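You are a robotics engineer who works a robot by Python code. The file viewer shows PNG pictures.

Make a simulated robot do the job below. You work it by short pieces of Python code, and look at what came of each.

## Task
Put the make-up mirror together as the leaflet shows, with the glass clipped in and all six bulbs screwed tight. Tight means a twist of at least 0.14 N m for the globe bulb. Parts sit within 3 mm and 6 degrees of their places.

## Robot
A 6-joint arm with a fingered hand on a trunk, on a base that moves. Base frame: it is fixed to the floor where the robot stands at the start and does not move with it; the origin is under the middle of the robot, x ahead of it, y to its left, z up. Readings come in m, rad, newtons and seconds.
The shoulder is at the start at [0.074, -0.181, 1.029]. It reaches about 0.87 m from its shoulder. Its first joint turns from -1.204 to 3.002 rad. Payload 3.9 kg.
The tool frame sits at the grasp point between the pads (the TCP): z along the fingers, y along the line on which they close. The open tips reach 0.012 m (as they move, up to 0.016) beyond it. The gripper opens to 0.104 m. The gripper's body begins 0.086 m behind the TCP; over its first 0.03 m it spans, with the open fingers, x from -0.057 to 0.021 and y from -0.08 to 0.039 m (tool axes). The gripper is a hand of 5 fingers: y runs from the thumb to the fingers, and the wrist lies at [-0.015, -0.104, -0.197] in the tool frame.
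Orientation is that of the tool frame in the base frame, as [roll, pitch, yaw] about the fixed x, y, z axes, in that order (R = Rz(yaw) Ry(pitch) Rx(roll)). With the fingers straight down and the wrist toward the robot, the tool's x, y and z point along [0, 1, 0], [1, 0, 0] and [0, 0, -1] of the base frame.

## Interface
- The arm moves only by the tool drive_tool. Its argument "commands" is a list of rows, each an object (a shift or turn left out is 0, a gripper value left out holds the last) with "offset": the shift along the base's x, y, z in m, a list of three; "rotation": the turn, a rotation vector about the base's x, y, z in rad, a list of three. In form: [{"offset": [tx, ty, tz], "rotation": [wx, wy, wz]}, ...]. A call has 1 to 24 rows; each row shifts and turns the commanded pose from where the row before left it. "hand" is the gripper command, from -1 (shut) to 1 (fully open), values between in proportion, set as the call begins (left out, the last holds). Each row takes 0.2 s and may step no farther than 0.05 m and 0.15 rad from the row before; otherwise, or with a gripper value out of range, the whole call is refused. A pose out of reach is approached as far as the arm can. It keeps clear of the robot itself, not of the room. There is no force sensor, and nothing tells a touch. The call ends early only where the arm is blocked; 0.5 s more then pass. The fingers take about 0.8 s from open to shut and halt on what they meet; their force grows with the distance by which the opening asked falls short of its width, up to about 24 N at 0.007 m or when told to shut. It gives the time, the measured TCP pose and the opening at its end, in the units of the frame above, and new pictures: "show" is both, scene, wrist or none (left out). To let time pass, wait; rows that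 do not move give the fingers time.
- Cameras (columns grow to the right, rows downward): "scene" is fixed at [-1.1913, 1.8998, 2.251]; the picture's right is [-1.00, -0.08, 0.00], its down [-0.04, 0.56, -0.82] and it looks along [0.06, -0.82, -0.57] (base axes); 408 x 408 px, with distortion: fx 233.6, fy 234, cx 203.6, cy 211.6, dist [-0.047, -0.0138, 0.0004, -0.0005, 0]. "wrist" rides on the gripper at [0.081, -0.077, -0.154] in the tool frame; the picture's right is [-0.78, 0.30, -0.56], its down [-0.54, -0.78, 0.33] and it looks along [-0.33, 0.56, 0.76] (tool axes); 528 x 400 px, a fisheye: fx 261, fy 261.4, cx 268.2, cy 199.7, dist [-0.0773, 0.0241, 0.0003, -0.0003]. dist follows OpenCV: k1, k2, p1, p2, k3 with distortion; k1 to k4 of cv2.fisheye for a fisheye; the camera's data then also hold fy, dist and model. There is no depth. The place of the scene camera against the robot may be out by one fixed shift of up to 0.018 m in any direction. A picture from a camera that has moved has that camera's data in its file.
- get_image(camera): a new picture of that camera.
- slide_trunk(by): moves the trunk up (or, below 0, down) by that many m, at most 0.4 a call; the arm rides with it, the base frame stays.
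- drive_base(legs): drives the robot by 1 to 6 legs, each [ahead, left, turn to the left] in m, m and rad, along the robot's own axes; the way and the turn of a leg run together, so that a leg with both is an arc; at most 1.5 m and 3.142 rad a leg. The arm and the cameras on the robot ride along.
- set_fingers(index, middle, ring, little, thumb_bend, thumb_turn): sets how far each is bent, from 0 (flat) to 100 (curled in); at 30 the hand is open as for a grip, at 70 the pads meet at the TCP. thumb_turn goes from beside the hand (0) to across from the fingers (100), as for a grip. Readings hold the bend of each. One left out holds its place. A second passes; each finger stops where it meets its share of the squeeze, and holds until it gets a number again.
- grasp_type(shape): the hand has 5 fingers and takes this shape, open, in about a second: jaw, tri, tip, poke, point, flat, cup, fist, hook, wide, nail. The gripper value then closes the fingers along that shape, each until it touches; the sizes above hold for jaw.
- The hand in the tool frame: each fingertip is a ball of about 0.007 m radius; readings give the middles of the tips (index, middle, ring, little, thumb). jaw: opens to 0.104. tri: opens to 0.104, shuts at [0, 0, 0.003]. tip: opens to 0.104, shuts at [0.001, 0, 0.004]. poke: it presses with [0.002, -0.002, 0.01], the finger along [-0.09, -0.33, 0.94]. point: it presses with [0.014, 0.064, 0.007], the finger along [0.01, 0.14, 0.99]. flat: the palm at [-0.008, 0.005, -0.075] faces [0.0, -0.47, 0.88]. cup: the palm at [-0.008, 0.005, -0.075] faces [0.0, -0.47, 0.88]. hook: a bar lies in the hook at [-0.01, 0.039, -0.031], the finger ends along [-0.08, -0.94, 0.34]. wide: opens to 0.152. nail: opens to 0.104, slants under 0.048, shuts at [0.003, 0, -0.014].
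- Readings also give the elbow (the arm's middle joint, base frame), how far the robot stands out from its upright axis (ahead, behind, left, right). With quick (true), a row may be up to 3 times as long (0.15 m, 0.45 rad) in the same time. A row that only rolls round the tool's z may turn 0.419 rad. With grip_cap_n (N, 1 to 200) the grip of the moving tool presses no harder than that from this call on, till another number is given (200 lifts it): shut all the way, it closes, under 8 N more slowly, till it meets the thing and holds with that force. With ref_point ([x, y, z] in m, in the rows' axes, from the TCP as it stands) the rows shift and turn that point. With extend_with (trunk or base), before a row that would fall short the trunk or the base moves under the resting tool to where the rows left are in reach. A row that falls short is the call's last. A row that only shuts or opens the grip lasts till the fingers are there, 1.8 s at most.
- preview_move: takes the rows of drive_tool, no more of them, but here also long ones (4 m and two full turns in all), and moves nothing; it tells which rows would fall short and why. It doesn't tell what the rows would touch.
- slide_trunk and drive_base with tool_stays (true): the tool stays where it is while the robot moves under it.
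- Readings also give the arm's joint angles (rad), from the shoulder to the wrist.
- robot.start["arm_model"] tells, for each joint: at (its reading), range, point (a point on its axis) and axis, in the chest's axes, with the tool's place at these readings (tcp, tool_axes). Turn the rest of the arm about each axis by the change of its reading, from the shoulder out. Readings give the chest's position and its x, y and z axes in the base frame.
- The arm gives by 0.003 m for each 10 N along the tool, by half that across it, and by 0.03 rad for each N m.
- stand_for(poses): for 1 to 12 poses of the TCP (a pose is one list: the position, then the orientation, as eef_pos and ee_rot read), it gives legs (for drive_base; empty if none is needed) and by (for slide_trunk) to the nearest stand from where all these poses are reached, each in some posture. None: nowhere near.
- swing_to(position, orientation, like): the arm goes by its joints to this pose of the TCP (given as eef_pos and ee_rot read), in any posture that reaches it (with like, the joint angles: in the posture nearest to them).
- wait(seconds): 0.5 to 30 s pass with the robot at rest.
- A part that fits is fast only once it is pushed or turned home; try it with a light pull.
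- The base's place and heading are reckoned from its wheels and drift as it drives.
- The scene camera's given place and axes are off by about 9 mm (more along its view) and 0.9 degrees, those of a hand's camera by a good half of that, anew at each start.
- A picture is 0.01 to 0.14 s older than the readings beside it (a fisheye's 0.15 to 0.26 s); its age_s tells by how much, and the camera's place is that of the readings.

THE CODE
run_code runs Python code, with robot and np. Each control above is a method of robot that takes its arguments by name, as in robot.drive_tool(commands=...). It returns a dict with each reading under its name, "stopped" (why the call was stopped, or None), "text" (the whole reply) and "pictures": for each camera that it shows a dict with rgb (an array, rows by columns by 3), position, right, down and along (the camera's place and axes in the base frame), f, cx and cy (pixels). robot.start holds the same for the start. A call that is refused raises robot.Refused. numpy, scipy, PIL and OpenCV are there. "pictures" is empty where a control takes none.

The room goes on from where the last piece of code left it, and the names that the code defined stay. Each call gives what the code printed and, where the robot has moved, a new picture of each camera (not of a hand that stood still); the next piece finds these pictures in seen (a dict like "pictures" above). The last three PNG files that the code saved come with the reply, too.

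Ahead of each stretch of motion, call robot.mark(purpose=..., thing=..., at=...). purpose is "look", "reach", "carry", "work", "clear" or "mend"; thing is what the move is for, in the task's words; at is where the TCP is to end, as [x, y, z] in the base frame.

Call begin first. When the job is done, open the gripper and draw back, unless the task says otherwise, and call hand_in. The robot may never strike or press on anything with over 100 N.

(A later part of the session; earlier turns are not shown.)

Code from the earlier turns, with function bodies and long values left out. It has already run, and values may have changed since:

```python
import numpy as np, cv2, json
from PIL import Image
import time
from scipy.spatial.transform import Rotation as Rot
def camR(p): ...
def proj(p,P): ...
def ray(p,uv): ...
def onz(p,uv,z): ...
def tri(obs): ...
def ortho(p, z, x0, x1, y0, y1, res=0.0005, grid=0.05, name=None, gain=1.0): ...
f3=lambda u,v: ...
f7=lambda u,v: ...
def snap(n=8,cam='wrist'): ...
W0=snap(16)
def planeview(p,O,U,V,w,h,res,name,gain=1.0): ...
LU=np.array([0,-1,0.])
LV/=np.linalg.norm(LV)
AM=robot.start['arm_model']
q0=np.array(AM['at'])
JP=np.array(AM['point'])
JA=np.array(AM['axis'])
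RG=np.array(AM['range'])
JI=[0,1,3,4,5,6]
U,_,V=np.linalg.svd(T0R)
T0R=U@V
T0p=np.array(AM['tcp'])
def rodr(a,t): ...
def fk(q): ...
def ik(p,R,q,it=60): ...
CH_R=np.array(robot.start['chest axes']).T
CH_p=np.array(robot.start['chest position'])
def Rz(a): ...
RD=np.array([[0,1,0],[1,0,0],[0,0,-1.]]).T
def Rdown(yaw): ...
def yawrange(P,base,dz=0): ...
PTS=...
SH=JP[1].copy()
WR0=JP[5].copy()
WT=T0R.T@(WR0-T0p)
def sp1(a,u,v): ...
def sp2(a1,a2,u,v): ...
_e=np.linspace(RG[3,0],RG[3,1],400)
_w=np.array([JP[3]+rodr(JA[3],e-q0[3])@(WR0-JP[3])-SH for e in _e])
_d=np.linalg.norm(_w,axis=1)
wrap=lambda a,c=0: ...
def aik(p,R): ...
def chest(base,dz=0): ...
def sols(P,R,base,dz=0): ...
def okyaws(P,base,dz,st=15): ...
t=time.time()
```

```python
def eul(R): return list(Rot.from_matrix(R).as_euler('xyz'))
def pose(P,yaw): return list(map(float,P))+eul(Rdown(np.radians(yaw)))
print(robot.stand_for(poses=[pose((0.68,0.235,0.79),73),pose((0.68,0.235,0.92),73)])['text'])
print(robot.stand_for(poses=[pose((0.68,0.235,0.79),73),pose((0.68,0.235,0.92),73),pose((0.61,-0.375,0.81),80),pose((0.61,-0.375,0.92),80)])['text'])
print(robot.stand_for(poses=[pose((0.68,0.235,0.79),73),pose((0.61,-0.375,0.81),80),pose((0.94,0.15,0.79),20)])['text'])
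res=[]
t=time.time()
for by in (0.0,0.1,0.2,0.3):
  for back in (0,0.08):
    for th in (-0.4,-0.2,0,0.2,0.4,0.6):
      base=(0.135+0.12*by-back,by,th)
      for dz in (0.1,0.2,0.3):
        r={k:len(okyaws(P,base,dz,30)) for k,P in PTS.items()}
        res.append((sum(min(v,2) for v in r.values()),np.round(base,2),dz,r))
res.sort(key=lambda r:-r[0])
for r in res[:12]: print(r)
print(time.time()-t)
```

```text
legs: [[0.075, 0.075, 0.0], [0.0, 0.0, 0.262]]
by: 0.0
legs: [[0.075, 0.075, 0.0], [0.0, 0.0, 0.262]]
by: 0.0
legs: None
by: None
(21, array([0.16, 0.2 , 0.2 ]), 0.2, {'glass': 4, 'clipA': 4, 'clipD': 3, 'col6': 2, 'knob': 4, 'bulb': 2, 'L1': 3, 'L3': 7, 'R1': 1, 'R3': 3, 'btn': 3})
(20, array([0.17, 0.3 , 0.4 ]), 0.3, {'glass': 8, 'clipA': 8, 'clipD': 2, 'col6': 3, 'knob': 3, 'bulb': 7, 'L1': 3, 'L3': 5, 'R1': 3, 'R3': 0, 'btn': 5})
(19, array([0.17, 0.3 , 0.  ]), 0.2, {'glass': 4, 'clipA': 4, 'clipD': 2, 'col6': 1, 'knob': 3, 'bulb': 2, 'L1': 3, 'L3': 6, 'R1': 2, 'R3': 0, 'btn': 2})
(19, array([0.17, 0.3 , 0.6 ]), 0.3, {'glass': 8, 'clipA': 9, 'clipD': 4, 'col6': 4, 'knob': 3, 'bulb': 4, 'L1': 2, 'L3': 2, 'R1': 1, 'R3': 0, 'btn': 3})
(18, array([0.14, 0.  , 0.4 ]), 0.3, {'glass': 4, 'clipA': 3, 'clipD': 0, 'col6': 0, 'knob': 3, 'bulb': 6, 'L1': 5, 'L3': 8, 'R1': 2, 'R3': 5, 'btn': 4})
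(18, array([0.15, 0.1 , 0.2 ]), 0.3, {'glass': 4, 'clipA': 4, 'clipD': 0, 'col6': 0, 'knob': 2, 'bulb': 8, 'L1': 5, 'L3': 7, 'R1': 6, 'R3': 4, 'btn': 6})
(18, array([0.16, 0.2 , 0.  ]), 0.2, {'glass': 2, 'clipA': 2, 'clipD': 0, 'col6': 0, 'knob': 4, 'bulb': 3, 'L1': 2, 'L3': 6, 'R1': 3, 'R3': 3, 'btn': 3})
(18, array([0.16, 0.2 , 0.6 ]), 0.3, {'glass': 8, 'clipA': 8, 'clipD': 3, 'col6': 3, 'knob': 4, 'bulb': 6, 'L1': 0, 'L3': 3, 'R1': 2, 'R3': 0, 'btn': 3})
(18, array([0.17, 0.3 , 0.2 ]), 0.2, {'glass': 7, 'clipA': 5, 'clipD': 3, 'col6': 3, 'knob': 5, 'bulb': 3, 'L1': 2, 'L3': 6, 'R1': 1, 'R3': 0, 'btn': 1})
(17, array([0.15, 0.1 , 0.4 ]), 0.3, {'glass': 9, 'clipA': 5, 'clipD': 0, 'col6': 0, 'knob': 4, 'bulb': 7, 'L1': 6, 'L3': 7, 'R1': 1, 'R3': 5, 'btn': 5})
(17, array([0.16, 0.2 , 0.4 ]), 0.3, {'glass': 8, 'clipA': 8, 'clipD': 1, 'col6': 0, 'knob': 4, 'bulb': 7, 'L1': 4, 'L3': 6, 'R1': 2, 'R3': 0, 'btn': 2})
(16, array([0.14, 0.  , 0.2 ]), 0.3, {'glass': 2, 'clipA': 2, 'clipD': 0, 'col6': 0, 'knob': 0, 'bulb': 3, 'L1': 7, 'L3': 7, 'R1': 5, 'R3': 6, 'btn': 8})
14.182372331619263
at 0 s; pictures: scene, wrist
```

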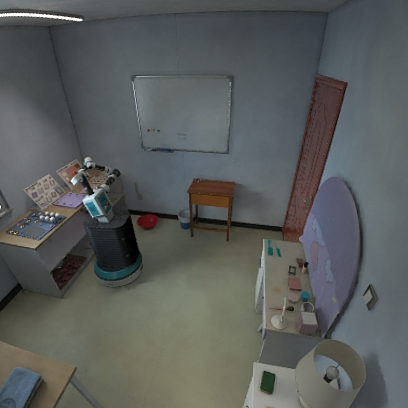

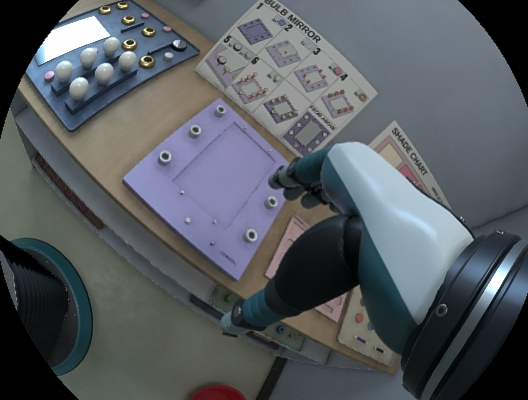

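```python
np.set_printoptions(precision=4,suppress=True,linewidth=160)
for base,dz in [((0.135,0.14,0.25),0.22),((0.135,0.14,0.25),0.16),((0.135,0.16,0.3),0.22),((0.135,0.10,0.3),0.22)]:
    print(base,dz)
    for P,y in [((0.68,0.235,0.79),73),((0.68,0.235,0.93),73),((0.66,0.235,1.0),60),((0.66,0.0,0.93),75),((0.61,-0.37,0.93),80),((0.61,-0.37,0.81),80)]:
        print('  ',P,[(np.round(q[JI],2),np.round(el,2)) for q,el in sols(P,Rdown(np.radians(y)),base,dz) if q[5]<0])
    print('  ',{k:(lambda r:(r[0],r[-1],len(r)) if r else None)(okyaws(P,base,dz)) for k,P in PTS.items()})
```

```text
(0.135, 0.14, 0.25) 0.22
   (0.68, 0.235, 0.79) [(array([ 0.54, -0.06,  1.7 ,  0.48, -1.62, -0.9 ]), array([0.37, 0.03, 0.94]))]
   (0.68, 0.235, 0.93) [(array([ 0.68, -0.07,  1.96,  0.51, -1.97, -0.7 ]), array([0.41, 0.05, 0.96]))]
   (0.66, 0.235, 1.0) []
   (0.66, 0.0, 0.93) [(array([ 0.41,  0.87,  2.09,  1.37, -1.5 , -0.54]), array([ 0.38, -0.25,  1.04])), (array([-0.57,  2.43,  2.09, -2.15, -0.22, -2.6 ]), array([ 0.5 , -0.18,  1.4 ]))]
   (0.61, -0.37, 0.93) []
   (0.61, -0.37, 0.81) [(array([ 0.34,  1.15,  0.88,  1.81, -1.54, -1.85]), array([ 0.37, -0.3 ,  1.12]))]
   {'glass': (15, 120, 8), 'clipA': (15, 105, 7), 'clipD': None, 'col6': None, 'knob': (-60, 45, 8), 'bulb': (-75, 120, 9), 'L1': (-180, 165, 9), 'L3': (-105, 75, 13), 'R1': (-180, 165, 3), 'R3': (-105, 0, 8), 'btn': None}
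(0.135, 0.14, 0.25) 0.16
   (0.68, 0.235, 0.79) [(array([ 0.58, -0.06,  1.84,  0.49, -1.77, -0.82]), array([0.38, 0.04, 0.89]))]
   (0.68, 0.235, 0.93) []
   (0.66, 0.235, 1.0) []
   (0.66, 0.0, 0.93) [(array([ 0.52,  0.95,  2.15,  1.47, -1.55, -0.43]), array([ 0.4 , -0.26,  1.01]))]
   (0.61, -0.37, 0.93) []
   (0.61, -0.37, 0.81) [(array([ 0.07,  1.35,  1.09,  2.11, -1.4 , -1.77]), array([ 0.35, -0.33,  1.11]))]
   {'glass': (15, 105, 5), 'clipA': (45, 90, 4), 'clipD': (-15, 30, 4), 'col6': None, 'knob': (-75, 60, 10), 'bulb': (75, 120, 4), 'L1': (-180, 165, 5), 'L3': (-150, 90, 14), 'R1': (105, 150, 4), 'R3': (-120, 0, 5), 'btn': None}
(0.135, 0.16, 0.3) 0.22
   (0.68, 0.235, 0.79) [(array([ 0.5 ,  0.06,  1.77,  0.59, -1.6 , -0.83]), array([0.37, 0.02, 0.94]))]
   (0.68, 0.235, 0.93) [(array([ 0.65,  0.08,  2.03,  0.66, -1.94, -0.59]), array([0.42, 0.03, 0.96]))]
   (0.66, 0.235, 1.0) []
   (0.66, 0.0, 0.93) [(array([ 0.26,  1.14,  2.1 ,  1.52, -1.23, -0.54]), array([ 0.38, -0.27,  1.11]))]
   (0.61, -0.37, 0.93) []
   (0.61, -0.37, 0.81) [(array([ 0.43,  1.15,  0.64,  1.76, -1.62, -1.99]), array([ 0.4 , -0.27,  1.12]))]
   {'glass': (-90, 120, 12), 'clipA': (0, 120, 9), 'clipD': (0, 15, 2), 'col6': None, 'knob': (-75, 45, 9), 'bulb': (-60, 135, 8), 'L1': (-180, 165, 6), 'L3': (-120, 75, 12), 'R1': (-180, 165, 3), 'R3': (-105, -15, 7), 'btn': (120, 120, 1)}
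(0.135, 0.1, 0.3) 0.22
   (0.68, 0.235, 0.79) [(array([ 0.55, -0.09,  1.68,  0.43, -1.59, -0.87]), array([0.37, 0.01, 0.94]))]
   (0.68, 0.235, 0.93) [(array([ 0.69, -0.11,  1.94,  0.44, -1.95, -0.69]), array([0.41, 0.03, 0.97]))]
   (0.66, 0.235, 1.0) []
   (0.66, 0.0, 0.93) [(array([ 0.4 ,  0.84,  2.15,  1.31, -1.5 , -0.45]), array([ 0.39, -0.27,  1.04])), (array([-0.57,  2.47,  2.15, -1.73, -0.21, -2.94]), array([ 0.52, -0.19,  1.41]))]
   (0.61, -0.37, 0.93) []
   (0.61, -0.37, 0.81) [(array([-0.08,  1.3 ,  1.16,  2.15, -1.22, -1.79]), array([ 0.35, -0.36,  1.16]))]
   {'glass': (15, 165, 10), 'clipA': (30, 105, 6), 'clipD': None, 'col6': None, 'knob': (-60, 45, 8), 'bulb': (-75, 120, 8), 'L1': (-180, 165, 9), 'L3': (-105, 105, 15), 'R1': (105, 150, 4), 'R3': (-120, 15, 7), 'btn': None}
at 0 s; pictures: none, as the robot has not moved
```

```python
def margin(q,el):
    m=min(np.min(q[JI]-RG[JI,0]),np.min(RG[JI,1]-q[JI]),q[3]-0.55,-q[5]-0.3)
    # distance from shoulder singularity
    return min(m,(1.45-q[1]))
def best(P,R,base,dz):
    s=[(margin(q,el),q,el) for q,el in sols(P,R,base,dz) if q[5]<0 and (el[2]>0.90 or el[0]<0.36+0.12*el[1])]
    return max(s,key=lambda a:a[0]) if s else (-1,None,None)
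def findstand(path,ys=np.arange(-0.4,0.55,0.05),ths=np.arange(-0.3,0.9,0.15),dzs=(0.2,0.25,0.3),backs=(0,0.05),n=6):
    res=[]
    for by in ys:
      for back in backs:
        for th in ths:
          base=(0.12+0.12*by-back,by,th)
          for dz in dzs:
            m=9
            for P,y in path:
                m=min(m,best(P,Rdown(np.radians(y)) if np.isscalar(y) else y,base,dz)[0])
                if m<0: break
            res.append((round(m,2),np.round(base,3),dz))
    res.sort(key=lambda r:-r[0])
    for r in res[:n]: print(r)
    return res
gp=[((0.68,0.235,0.79),73),((0.68,0.235,0.92),73),((0.66,0.0,0.92),75),((0.61,-0.37,0.90),80),((0.61,-0.37,0.81),80)]
r=findstand(gp)
r=findstand([((0.68,0.235,0.79),73),((0.68,0.235,0.94),73)])
r=findstand([((0.61,-0.37,0.80),80),((0.61,-0.37,0.94),80)])
```

```text
(np.float64(0.17), array([0.076, 0.05 , 0.3  ]), 0.3)
(np.float64(0.14), array([ 0.07, -0.  ,  0.3 ]), 0.25)
(np.float64(0.14), array([0.076, 0.05 , 0.3  ]), 0.25)
(np.float64(0.12), array([0.132, 0.1  , 0.3  ]), 0.3)
(np.float64(0.12), array([0.082, 0.1  , 0.15 ]), 0.2)
(np.float64(0.11), array([0.132, 0.1  , 0.15 ]), 0.3)
(np.float64(0.59), array([0.118, 0.4  , 0.3  ]), 0.3)
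(np.float64(0.58), array([0.082, 0.1  , 0.75 ]), 0.3)
(np.float64(0.56), array([0.106, 0.3  , 0.45 ]), 0.3)
(np.float64(0.55), array([0.076, 0.05 , 0.75 ]), 0.3)
(np.float64(0.55), array([0.088, 0.15 , 0.6  ]), 0.3)
(np.float64(0.55), array([0.174, 0.45 , 0.15 ]), 0.3)
(np.float64(0.6), array([ 0.034, -0.3  ,  0.45 ]), 0.3)
(np.float64(0.59), array([ 0.022, -0.4  ,  0.6  ]), 0.3)
(np.float64(0.54), array([ 0.046, -0.2  ,  0.3  ]), 0.3)
(np.float64(0.52), array([ 0.046, -0.2  ,  0.3  ]), 0.25)
(np.float64(0.52), array([ 0.108, -0.1  ,  0.15 ]), 0.3)
(np.float64(0.51), array([ 0.022, -0.4  ,  0.6  ]), 0.25)
at 0 s; pictures: none, as the robot has not moved
```

```python
LOG=[]
def show(r):
    global LAST
    LAST=r
    print('t',r['time'],'stopped',r['stopped'],'pos',np.array(r['eef_pos']),'rot',np.array(r['ee_rot']),'gap',r['finger_gap'],'q',np.round(r['joint angles'],2),'bend',r['bend'])
    return r
robot.mark(purpose='reach',thing='glass',at=[0.68,0.235,0.79])
r=show(robot.slide_trunk(by=0.27)); print(r['text'])
```

```text
t 4.0 stopped None pos [ 0.3488 -0.3708  1.3678] rot [-3.14  -0.004  1.574] gap 0.1037 q [ 0.51  2.17  0.    2.2   2.   -1.12  0.56] bend [30.0, 30.0, 30.0, 30.0, 30.0, 97.0]
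time: 4.0
eef_pos: [0.3488, -0.3708, 1.3678]
ee_rot: [-3.14, -0.004, 1.574]
finger_gap: 0.1037
shape: jaw
bend: [30.0, 30.0, 30.0, 30.0, 30.0, 97.0]
fingertips: [[0.0064, 0.0581, 0.0028], [-0.0102, 0.0592, 0.0041], [-0.0284, 0.0591, -0.0003], [-0.0436, 0.0573, -0.0194], [0.0003, -0.0585, 0.0021]]
joint angles: [0.511, 2.171, 0.0, 2.196, 2.002, -1.117, 0.564]
elbow: [-0.0525, -0.4542, 1.497]
trunk travel left (down, up): [-0.419, 0.038]
robot x, y, heading: [-0.0003, 0.0005, -0.001]
stands out: [0.425, 0.284, 0.284, 0.54]
chest position: [-0.0297, -0.0046, 1.3165]
chest axes: [[1.0, 0.0, -0.0043], [0.0, 1.0, 0.0038], [0.0043, -0.0038, 1.0]]
at 4 s; pictures: scene, wrist
```

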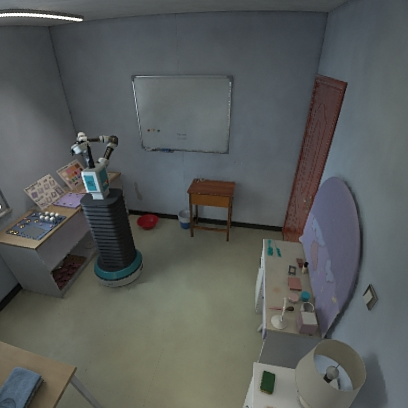

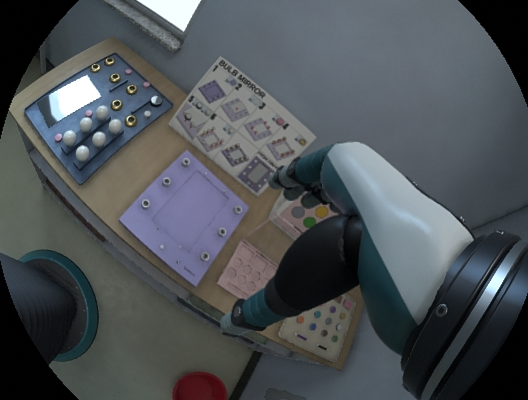

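```python
W1=snap(16); W1['tcp']=np.array(LAST['eef_pos']); W1['R']=Rot.from_euler('xyz',LAST['ee_rot']).as_matrix()
def set_chest(r):
    global CH_R,CH_p
    b=r['robot x, y, heading']; CH_R=Rz(-b[2])@np.array(r['chest axes']).T; CH_p=Rz(-b[2])@(np.array(r['chest position'])-np.array([b[0],b[1],0]))
set_chest(LAST)
p_,R_,_,_=fk(np.array(LAST['joint angles'])); print(CH_R@p_+CH_p)
r=findstand(gp,dzs=(0,),ys=np.arange(-0.3,0.5,0.025),ths=np.arange(-0.2,1.0,0.05),backs=(-0.015,0.02,0.05))
for k,P in PTS.items():
    print(k); r=findstand([(P,10),((P[0],P[1],P[2]+0.12),10)],dzs=(0,),n=2,backs=(-0.015,0.05),ths=np.arange(-0.3,1.2,0.15))
Image.fromarray(W1['rgb'][20:300,0:360].clip(0,255).astype(np.uint8)).resize((1440,1120),Image.LANCZOS).save('w1.png')
```

```text
[ 0.347  -0.366   1.3697]
(np.float64(0.24), array([0.144, 0.075, 0.3  ]), 0)
(np.float64(0.22), array([0.141, 0.05 , 0.3  ]), 0)
(np.float64(0.21), array([0.144, 0.075, 0.25 ]), 0)
(np.float64(0.19), array([0.106, 0.05 , 0.4  ]), 0)
(np.float64(0.18), array([0.138, 0.025, 0.3  ]), 0)
(np.float64(0.17), array([0.141, 0.05 , 0.25 ]), 0)
glass
(np.float64(0.66), array([0.13, 0.5 , 0.15]), 0)
(np.float64(0.58), array([0.124, 0.45 , 0.15 ]), 0)
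clipA
(np.float64(0.5), array([ 0.13,  0.5 , -0.3 ]), 0)
(np.float64(0.5), array([ 0.13,  0.5 , -0.15]), 0)
clipD
(np.float64(0.34), array([0.159, 0.2  , 0.9  ]), 0)
(np.float64(0.28), array([0.165, 0.25 , 0.9  ]), 0)
col6
(np.float64(0.44), array([0.165, 0.25 , 0.9  ]), 0)
(np.float64(0.44), array([0.177, 0.35 , 0.75 ]), 0)
knob
(np.float64(0.48), array([0.141, 0.05 , 0.75 ]), 0)
(np.float64(0.47), array([ 0.129, -0.05 ,  0.9  ]), 0)
bulb
(np.float64(0.6), array([ 0.195,  0.5  , -0.3  ]), 0)
(np.float64(0.59), array([ 0.124,  0.45 , -0.15 ]), 0)
L1
(np.float64(0.64), array([ 0.094,  0.2  , -0.15 ]), 0)
(np.float64(0.62), array([ 0.171,  0.3  , -0.3  ]), 0)
L3
(np.float64(0.66), array([ 0.07, -0.  ,  0.3 ]), 0)
(np.float64(0.63), array([0.141, 0.05 , 0.15 ]), 0)
R1
(np.float64(0.62), array([ 0.135, -0.   , -0.3  ]), 0)
(np.float64(0.61), array([ 0.064, -0.05 , -0.15 ]), 0)
R3
(np.float64(0.63), array([ 0.04, -0.25,  0.3 ]), 0)
(np.float64(0.61), array([ 0.123, -0.1  ,  0.   ]), 0)
btn
(np.float64(0.67), array([ 0.076,  0.05 , -0.3  ]), 0)
(np.float64(0.64), array([ 0.082,  0.1  , -0.3  ]), 0)
at 4 s; pictures: w1.png
```

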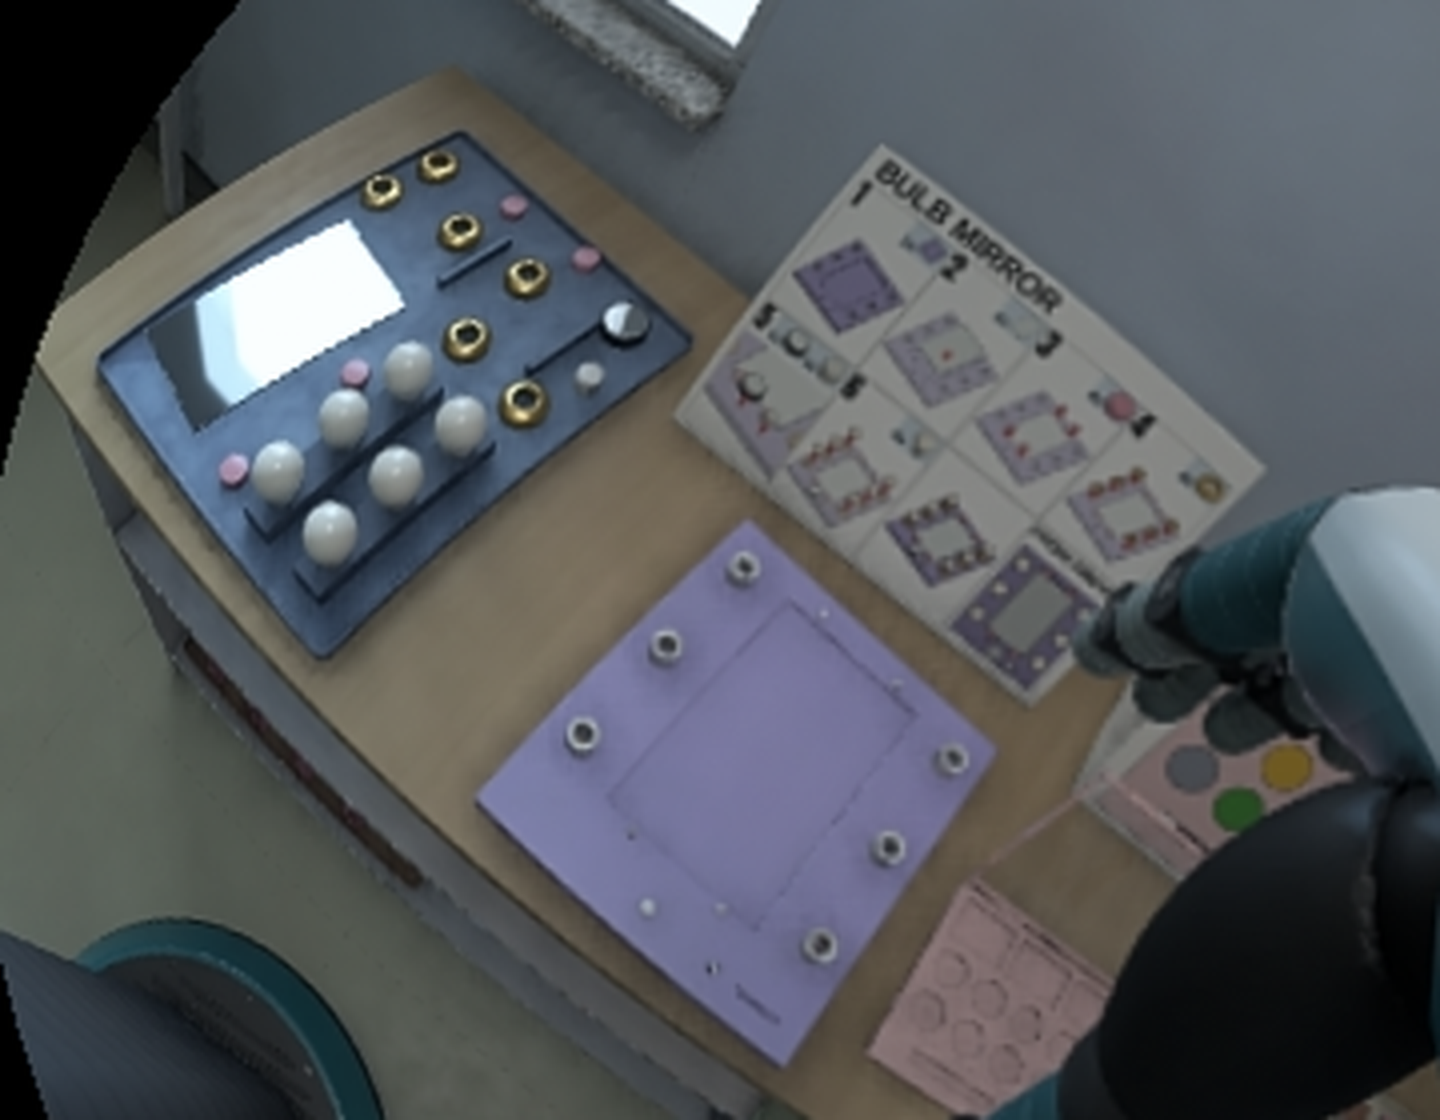

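```python
f4=lambda u,v:np.array([(u+.5)/4-.5,(v+.5)/4-.5+20])
print(onz(W1,[f4(175,675),f4(415,915),f4(700,1110)],0.0))
print(onz(W1,[f4(60,400),f4(330,715),f4(770,1100)],0.775))
for n,a,b in [('frame near left',(370,537),(477,797)),('frame far left',(660,296),(748,519)),('frame near right',(716,838),(786,1065)),('tray near right',(212,392),(322,660)),('sockL1',(494,468),(583,733)),('sockR1',(754,704),(820,944))]:
    print(n,tri([(W0,f3(*a)),(W1,f4(*b))]))
def goto_base(x,y,th,**kw):
    b=np.array(LAST['robot x, y, heading']); dth=th-b[2]
    d=Rz(-b[2])@np.array([x-b[0],y-b[1],0])
    # arc: displacement = integral of Rz(s*dth) v
    if abs(dth)>1e-6:
        v=Rz(-dth/2)@d*(dth/2)/np.sin(dth/2)
    else: v=d
    r=show(robot.drive_base(legs=[[float(v[0]),float(v[1]),float(dth)]],**kw)); print('base',r['robot x, y, heading'],r['stands out']); return r
```

```text
[[ 0.5076  0.4409  0.    ]
 [ 0.4476 -0.1092  0.    ]
 [ 0.4188 -0.6142  0.    ]]
[[ 0.4901  0.361   0.775 ]
 [ 0.4418 -0.0641  0.775 ]
 [ 0.3761 -0.4944  0.775 ]]
frame near left (array([ 0.4478, -0.2026,  0.8169]), [array([0.4, 0.1]), array([-0.3, -0. ])])
frame far left (array([ 0.7726, -0.2585,  0.8059]), [array([0.2, 0.2]), array([-0.2, -0.1])])
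frame near right (array([ 0.4033, -0.4864,  0.8024]), [array([0.2, 1. ]), array([-0.1, -0.7])])
tray near right (array([ 0.4604, -0.0466,  0.8173]), [array([ 0.1, -0. ]), array([-0.,  0.])])
sockL1 (array([ 0.5258, -0.2448,  0.8341]), [array([0.7, 0.3]), array([-0.5, -0.2])])
sockR1 (array([ 0.4901, -0.467 ,  0.8267]), [array([0.3, 0.7]), array([-0.2, -0.5])])
at 4 s; pictures: none, as the robot has not moved
```

```python
r=goto_base(0.133,0.065,0.32)
def grab(n=12):
    p=snap(n); p['tcp']=np.array(LAST['eef_pos']); p['R']=Rot.from_euler('xyz',LAST['ee_rot']).as_matrix(); p['base']=np.array(LAST['robot x, y, heading']); p['tips']=np.array(LAST['fingertips']); p['q']=np.array(LAST['joint angles']); return p
def big(p,name='w.png',box=None,s=3,gain=1.0):
    im=p['rgb'] if box is None else p['rgb'][box[1]:box[3],box[0]:box[2]]
    im=cv2.resize(np.asarray(im,np.float32),None,fx=s,fy=s,interpolation=cv2.INTER_LANCZOS4)
    Image.fromarray(np.clip(im*gain,0,255).astype(np.uint8)).save(name)
V={}; V[1]=grab(); print(V[1]['R'].T@(V[1]['position']-V[1]['tcp']), V[1]['R'].T@camR(V[1]))
B=np.array(LAST['robot x, y, heading']); set_chest(LAST)
for P,y in [((0.62,-0.27,1.0),20),((0.62,-0.27,0.97),30),((0.62,-0.27,0.97),50),((0.66,-0.05,0.96),45),((0.66,0.05,0.96),55),((0.68,0.235,0.93),73),((0.68,0.235,0.79),73),((0.61,-0.37,0.88),80)]:
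    print(P,y,best(P,Rdown(np.radians(y)),B,0))
```

```text
t 6.1 stopped None pos [ 0.5811 -0.1766  1.3674] rot [ 3.141 -0.001  1.89 ] gap 0.1037 q [ 0.52  2.17  0.    2.2   2.   -1.12  0.57] bend [30.0, 30.0, 30.0, 30.0, 30.0, 97.0]
base [0.1342, 0.0673, 0.315] [0.425, 0.324, 0.293, 0.54]
[ 0.0797 -0.077  -0.1545] [[-0.7755 -0.5357 -0.3341]
 [ 0.2973 -0.7767  0.5552]
 [-0.5569  0.3313  0.7617]]
(0.62, -0.27, 1.0) 20 (-1, None, None)
(0.62, -0.27, 0.97) 30 (-1, None, None)
(0.62, -0.27, 0.97) 50 (-1, None, None)
(0.66, -0.05, 0.96) 45 (np.float64(0.4372102480509903), array([ 0.157 ,  0.6957,  0.    ,  2.0761,  0.8833, -1.4518, -0.089 ]), array([ 0.3324, -0.2849,  1.0706]))
(0.66, 0.05, 0.96) 55 (np.float64(0.322516659308417), array([ 0.3105,  0.3233,  0.    ,  2.0026,  0.6879, -1.6846, -0.3504]), array([ 0.3513, -0.1662,  1.0269]))
(0.68, 0.235, 0.93) 73 (np.float64(0.26895277156361114), array([ 0.5874, -0.1325,  0.    ,  1.4752,  0.3854, -1.6337, -0.7981]), array([0.3834, 0.001 , 1.0597]))
(0.68, 0.235, 0.79) 73 (np.float64(0.296572398062069), array([ 0.5948, -0.1049,  0.    ,  1.0192,  0.4397, -1.2247, -0.9859]), array([ 0.3886, -0.0069,  1.0603]))
(0.61, -0.37, 0.88) 80 (np.float64(0.30154905286025735), array([-0.004 ,  1.1485,  0.    ,  1.1546,  1.8416, -1.3679, -1.5911]), array([ 0.3228, -0.3825,  1.1813]))
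at 6 s; pictures: scene, wrist
```

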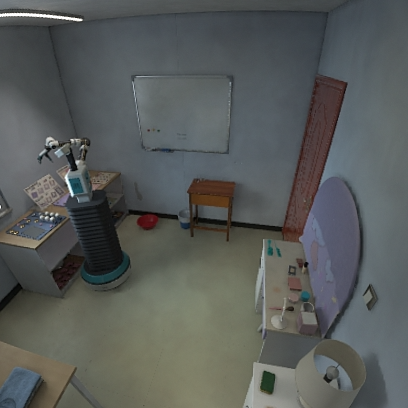

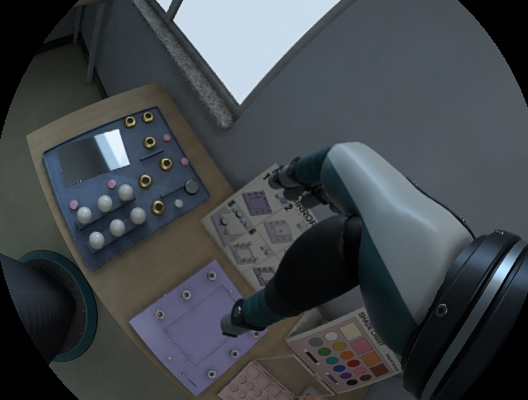

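```python
CAMp=V[1]['R'].T@(V[1]['position']-V[1]['tcp']); CAMR=V[1]['R'].T@camR(V[1])
def vcam(P,R):
    p={k:W0[k] for k in('f','fy','cx','cy','dist','model')}; Rc=R@CAMR
    p.update(position=np.array(P)+R@CAMp,right=Rc[:,0],down=Rc[:,1],along=Rc[:,2]); return p
FRC=np.array([[0.455,-0.198,0.8],[0.782,-0.257,0.8],[0.73,-0.545,0.8],[0.405,-0.488,0.8]])
for P in [(0.66,-0.3,0.98),(0.70,-0.32,0.98),(0.66,-0.36,0.98),(0.70,-0.25,1.0),(0.72,-0.36,1.0)]:
  for y in (-30,-10,10,30,60,80):
    m,q,el=best(P,Rdown(np.radians(y)),B,0)
    if m>0: print(P,y,round(m,2),np.round(proj(vcam(P,Rdown(np.radians(y))),FRC)).astype(int).tolist())
```

```text
(0.66, -0.3, 0.98) 80 0.25 [[89, 147], [271, 267], [210, 433], [-10, 327]]
(0.7, -0.32, 0.98) -30 0.09 [[139, 440], [145, 209], [312, 245], [310, 414]]
(0.7, -0.32, 0.98) 60 0.27 [[32, 170], [240, 227], [236, 411], [7, 386]]
(0.7, -0.32, 0.98) 80 0.31 [[76, 126], [252, 247], [185, 421], [-29, 298]]
(0.66, -0.36, 0.98) 80 0.26 [[108, 117], [277, 232], [215, 401], [-2, 284]]
(0.7, -0.25, 1.0) -30 0.37 [[182, 427], [188, 216], [329, 246], [329, 398]]
(0.7, -0.25, 1.0) -10 0.13 [[124, 416], [206, 221], [334, 295], [287, 443]]
(0.7, -0.25, 1.0) 60 0.28 [[27, 224], [239, 274], [237, 438], [26, 426]]
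(0.7, -0.25, 1.0) 80 0.37 [[54, 171], [237, 292], [176, 449], [-29, 343]]
(0.72, -0.36, 1.0) -30 0.04 [[115, 445], [116, 225], [290, 259], [287, 427]]
(0.72, -0.36, 1.0) 30 0.05 [[-10, 252], [185, 191], [262, 360], [86, 447]]
(0.72, -0.36, 1.0) 60 0.33 [[30, 151], [221, 205], [213, 389], [-6, 352]]
(0.72, -0.36, 1.0) 80 0.14 [[80, 111], [240, 222], [171, 392], [-25, 265]]
at 6 s; pictures: none, as the robot has not moved
```

```python
def curR(): return Rot.from_euler('xyz',LAST['ee_rot']).as_matrix()
def curP(): return np.array(LAST['eef_pos'])
P=(0.70,-0.31,0.98); R=Rdown(np.radians(60)); m,q,el=best(P,R,B,0); print(q,el)
r=show(robot.swing_to(position=list(P),orientation=eul(R),like=list(map(float,q))))
print(r['text'])
V[2]=grab(); big(V[2])
```

```text
[ 0.1879  1.18    0.      1.3793  1.6719 -1.2855 -0.9561] [ 0.3466 -0.3791  1.1987]
t 9.5 stopped None pos [ 0.6998 -0.3094  0.9811] rot [ 3.14  -0.005  2.619] gap 0.1037 q [ 0.18  1.16  0.    1.41  1.65 -1.27 -0.93] bend [30.0, 30.0, 30.0, 30.0, 30.0, 97.0]
time: 9.5
eef_pos: [0.6998, -0.3094, 0.9811]
ee_rot: [3.14, -0.005, 2.619]
finger_gap: 0.1037
shape: jaw
bend: [30.0, 30.0, 30.0, 30.0, 30.0, 97.0]
fingertips: [[0.0064, 0.0581, 0.0028], [-0.0102, 0.0592, 0.0041], [-0.0284, 0.0591, -0.0003], [-0.0436, 0.0573, -0.0194], [0.0003, -0.0585, 0.0021]]
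joint angles: [0.175, 1.161, 0.0, 1.41, 1.648, -1.269, -0.932]
elbow: [0.3431, -0.378, 1.1917]
trunk travel left (down, up): [-0.419, 0.038]
robot x, y, heading: [0.1341, 0.0673, 0.315]
stands out: [0.502, 0.324, 0.293, 0.668]
chest position: [0.1083, 0.0515, 1.3159]
chest axes: [[0.9501, 0.3118, -0.005], [-0.3118, 0.9501, 0.0044], [0.0061, -0.0026, 1.0]]
at 10 s; pictures: scene, wrist, w.png
```

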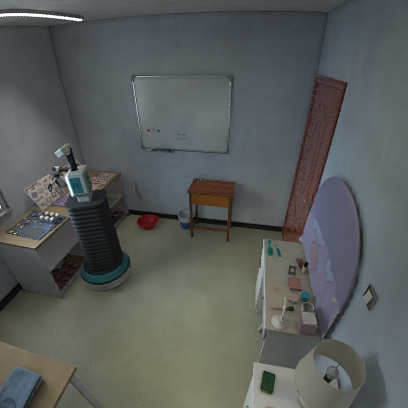

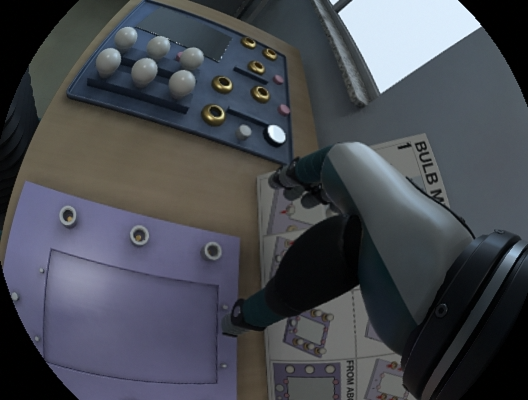

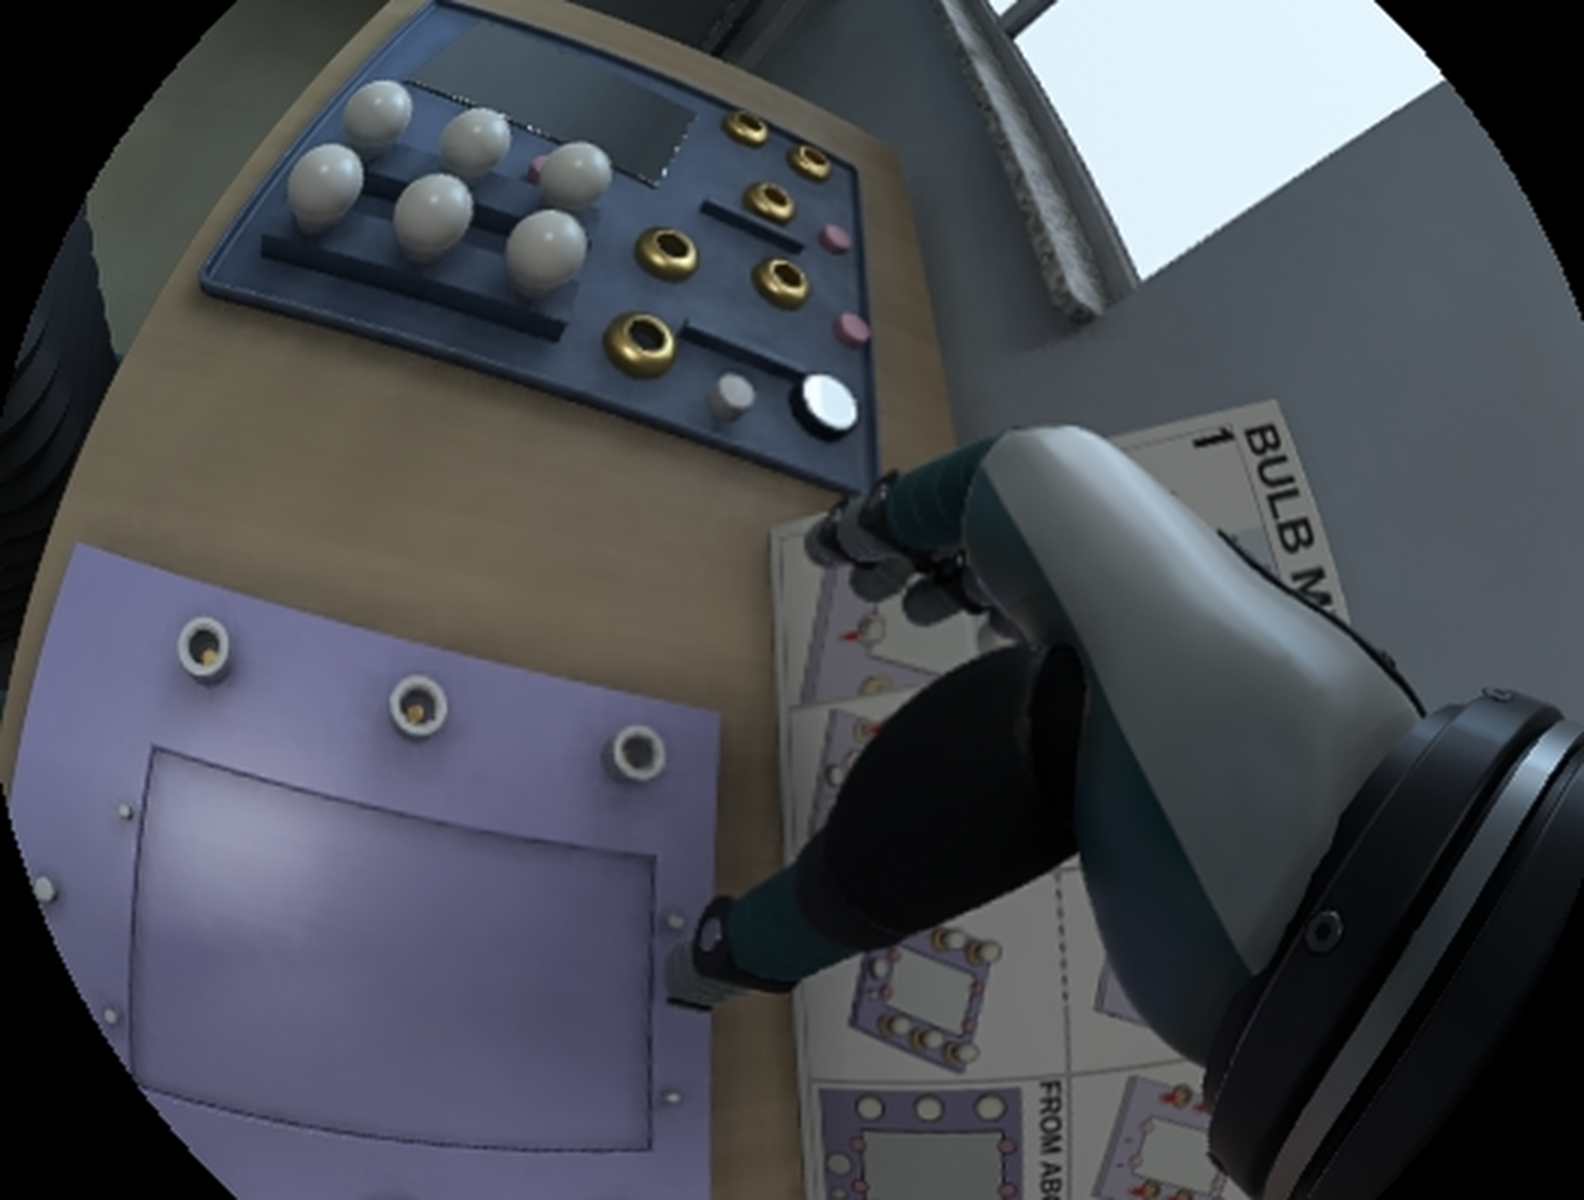

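```python
from scipy.spatial.transform import Slerp
CMD={'p':np.array([0.70,-0.31,0.98]),'R':Rdown(np.radians(60))}
def mkrows(wps,step=0.04,rstep=0.12,p0=None,R0=None):
    p=CMD['p'] if p0 is None else p0; R=CMD['R'] if R0 is None else R0; rows=[]
    for wp in wps:
        P=np.array(wp[0],float); Rt=R if wp[1] is None else (Rdown(np.radians(wp[1])) if np.isscalar(wp[1]) else wp[1])
        st=wp[2] if len(wp)>2 else step
        rv=Rot.from_matrix(Rt@R.T).as_rotvec(); n=int(max(1,np.ceil(np.linalg.norm(P-p)/st-1e-6),np.ceil(np.linalg.norm(rv)/rstep-1e-6)))
        rows+=[{'offset':list(map(float,(P-p)/n)),'rotation':list(map(float,rv/n))} for _ in range(n)]
        p,R=P,Rt
    return rows,p,R
def move(wps,step=0.04,rstep=0.12,check=True,**kw):
    rows,p,R=mkrows(wps,step,rstep)
    if check and len(rows)<=24:
        pv=robot.preview_move(commands=rows)
        if 'short' in pv['text'] and 'no row' not in pv['text'].lower() and 'none' not in pv['text'].lower():
            print('PREVIEW',pv['text']); raise RuntimeError('preview')
    for i in range(0,len(rows),24):
        r=show(robot.drive_tool(commands=rows[i:i+24],**kw))
        if r['stopped']: print(r['text']); CMD['p']=curP(); CMD['R']=curR(); return r
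    CMD['p']=p; CMD['R']=R
    print('   err mm',np.round((curP()-p)*1000,1),'rot',np.round(Rot.from_matrix(curR()@R.T).as_rotvec(),4))
    return r
rows,_,_=mkrows([((0.72,-0.04,0.96),25)])
print(robot.preview_move(commands=rows))
print(V[2]['R'].T@(V[2]['position']-V[2]['tcp']))
```

```text
{'stopped': None, 'text': 'every row is in reach\nfingertips at the last pose, as now bent (base frame): [[0.77, -0.01, 0.957], [0.778, -0.025, 0.956], [0.786, -0.04, 0.96], [0.79, -0.055, 0.979], [0.667, -0.065, 0.958]]', 'every row is in reach': '', 'fingertips at the last pose, as now bent (base frame)': [[0.77, -0.01, 0.957], [0.778, -0.025, 0.956], [0.786, -0.04, 0.96], [0.79, -0.055, 0.979], [0.667, -0.065, 0.958]], 'pictures': {}}
[ 0.0796 -0.0768 -0.1531]
at 10 s; pictures: scene, wrist
```

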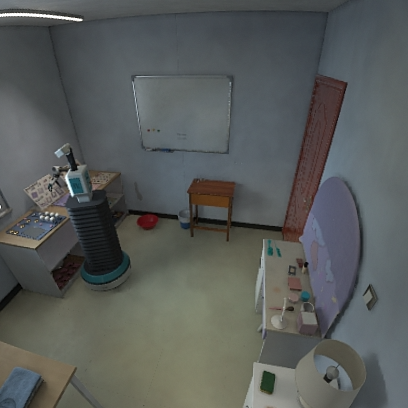

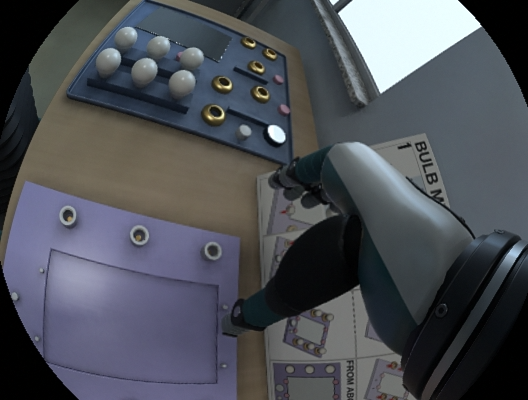

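```python
def move(wps,step=0.04,rstep=0.12,check=True,**kw):
    rows,p,R=mkrows(wps,step,rstep)
    if check and len(rows)<=24:
        pv=robot.preview_move(commands=rows)
        if 'every row is in reach' not in pv['text']:
            print('PREVIEW',pv['text']); raise RuntimeError('preview')
    for i in range(0,len(rows),24):
        r=show(robot.drive_tool(commands=rows[i:i+24],**kw))
        if r['stopped']: print(r['text']); CMD['p']=curP(); CMD['R']=curR(); return r
    CMD['p']=p; CMD['R']=R
    print('   err mm',np.round((curP()-p)*1000,1),'rot',np.round(Rot.from_matrix(curR()@R.T).as_rotvec(),4))
    return r
move([((0.72,-0.02,0.955),50)])
V[3]=grab(); big(V[3],'v3.png')
move([((0.71,0.21,0.93),73)])
V[4]=grab(); big(V[4],'v4.png')
```

```text
t 12.2 stopped None pos [ 0.721  -0.019   0.9545] rot [-3.14   0.002  2.446] gap 0.1037 q [ 0.41  0.29  0.    1.72  0.6  -1.54 -0.43] bend [30.0, 30.0, 30.0, 30.0, 30.0, 97.0]
   err mm [ 1.   1.  -0.5] rot [-0.0025 -0.0005  0.0025]
t 14.1 stopped None pos [0.7101 0.2084 0.9313] rot [-3.139  0.003  2.846] gap 0.1037 q [ 0.67 -0.22  0.    1.25  0.3  -1.48 -0.82] bend [30.0, 30.0, 30.0, 30.0, 30.0, 97.0]
   err mm [ 0.1 -1.6  1.3] rot [-0.0034 -0.0021  0.0011]
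at 14 s; pictures: scene, wrist, v3.png, v4.png
```

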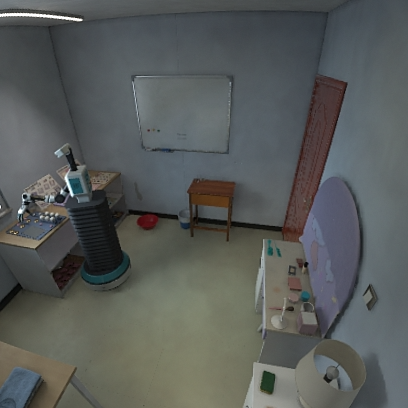

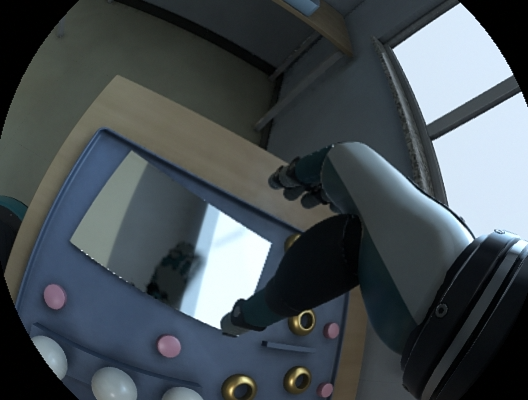

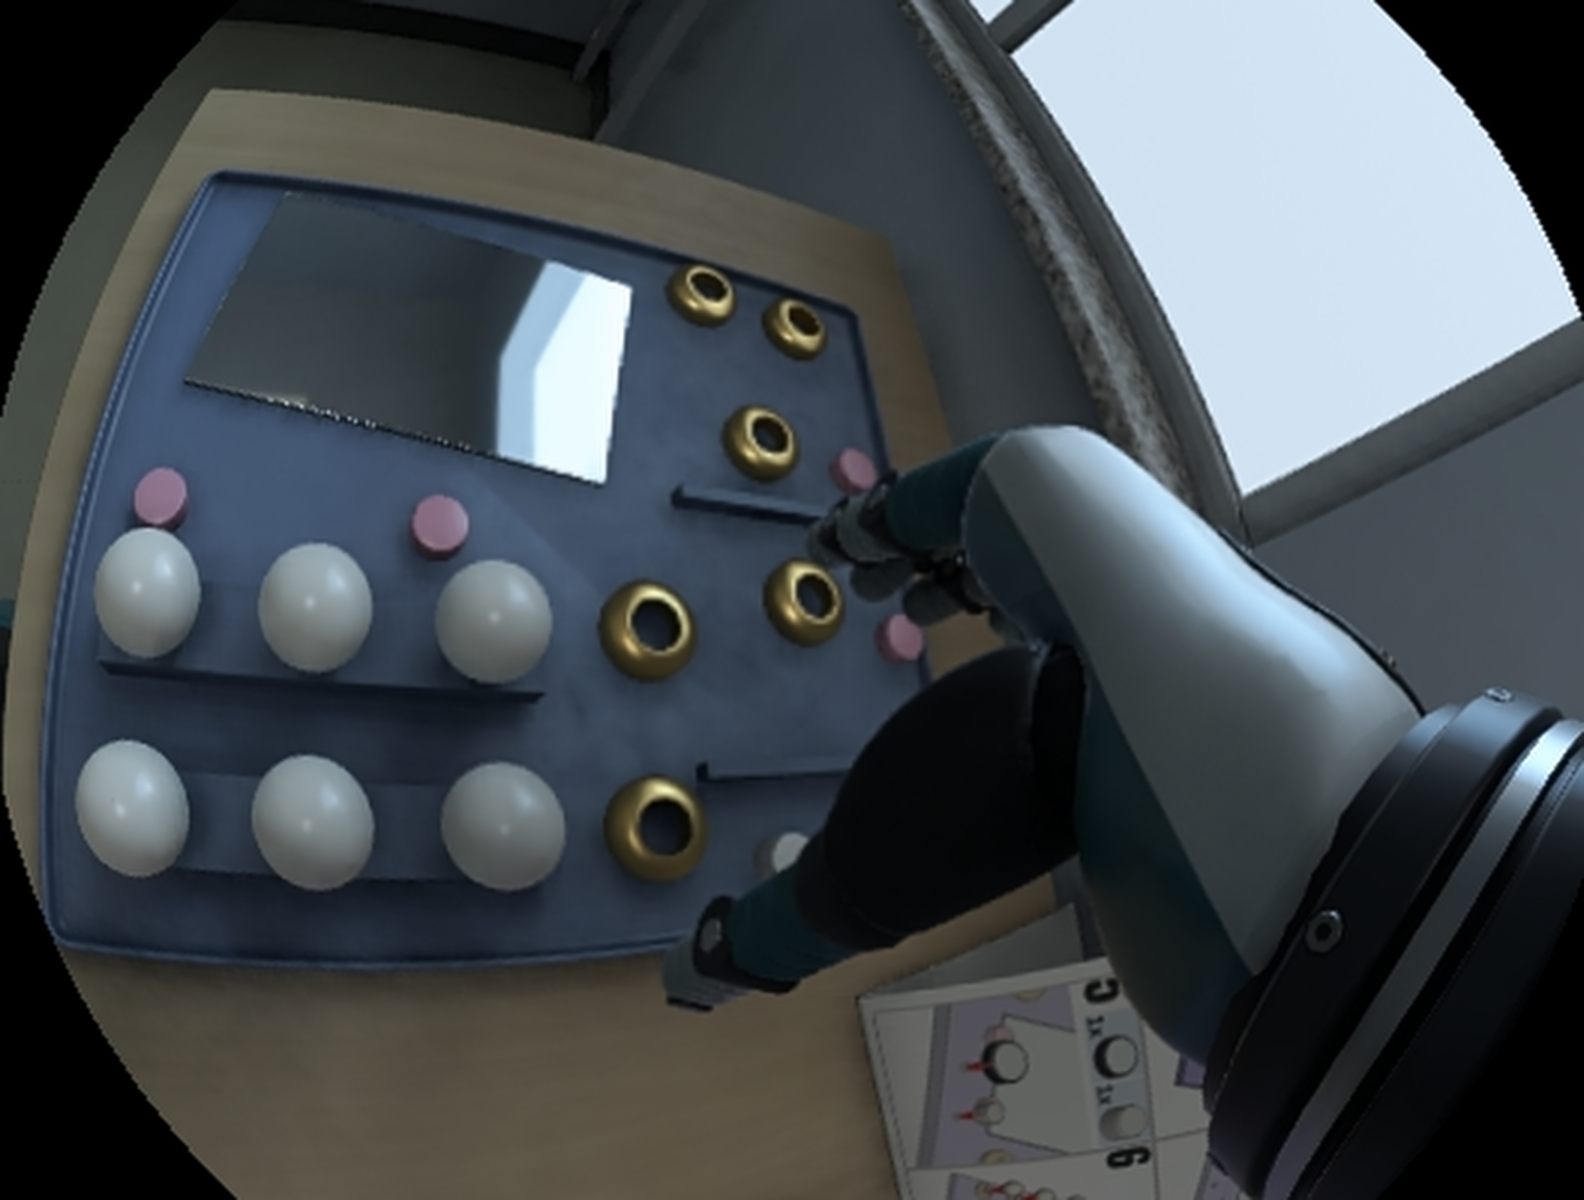

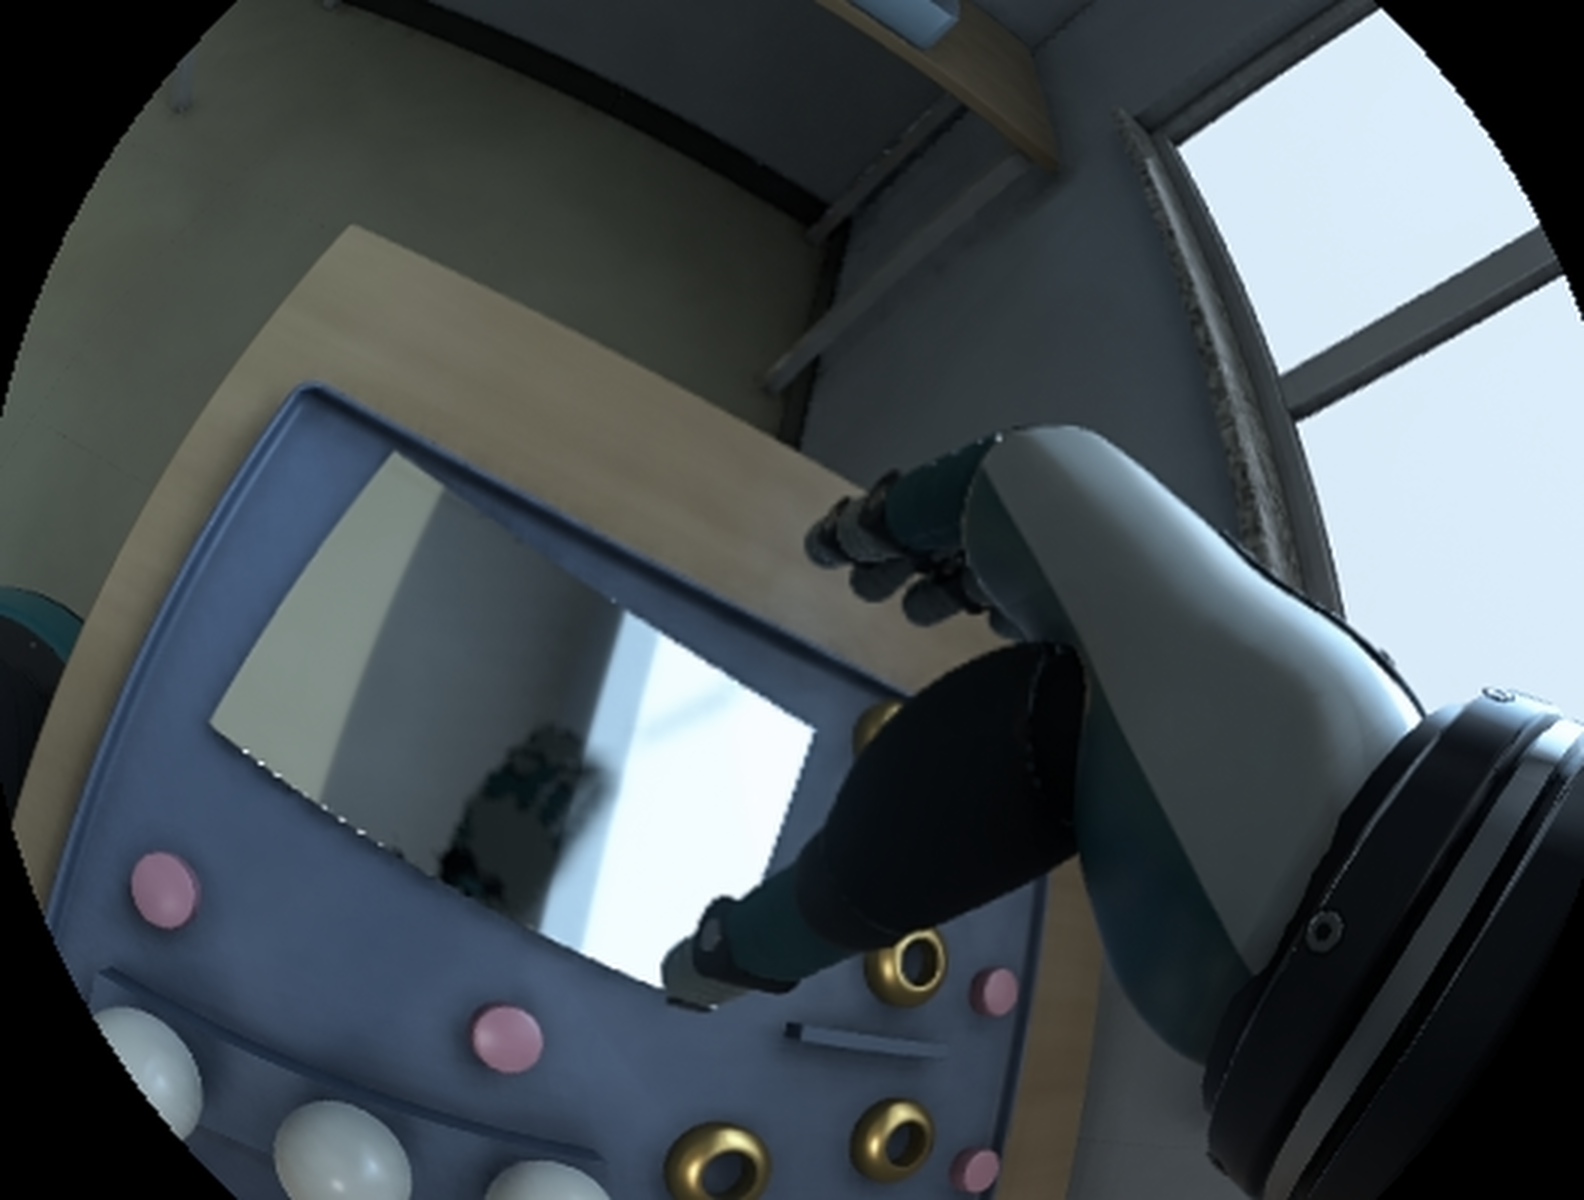

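```python
big(V[1],'v1.png',box=(20,80,300,400),s=4)
for k in V: print(k,V[k]['R'].T@(V[k]['position']-V[k]['tcp']), Rot.from_matrix(CAMR.T@V[k]['R'].T@camR(V[k])).as_rotvec())
big(V[3],'v3.png',box=(50,55,230,190),s=8,gain=1.5)
```

```text
1 [ 0.0797 -0.077  -0.1545] [-0. -0.  0.]
2 [ 0.0796 -0.0768 -0.1531] [ 0.002   0.0009 -0.0001]
3 [ 0.0803 -0.0783 -0.1561] [ 0.0017 -0.0011  0.0002]
4 [ 0.0816 -0.0779 -0.1546] [0.0025 0.0001 0.0035]
at 14 s; pictures: v1.png, v3.png
```

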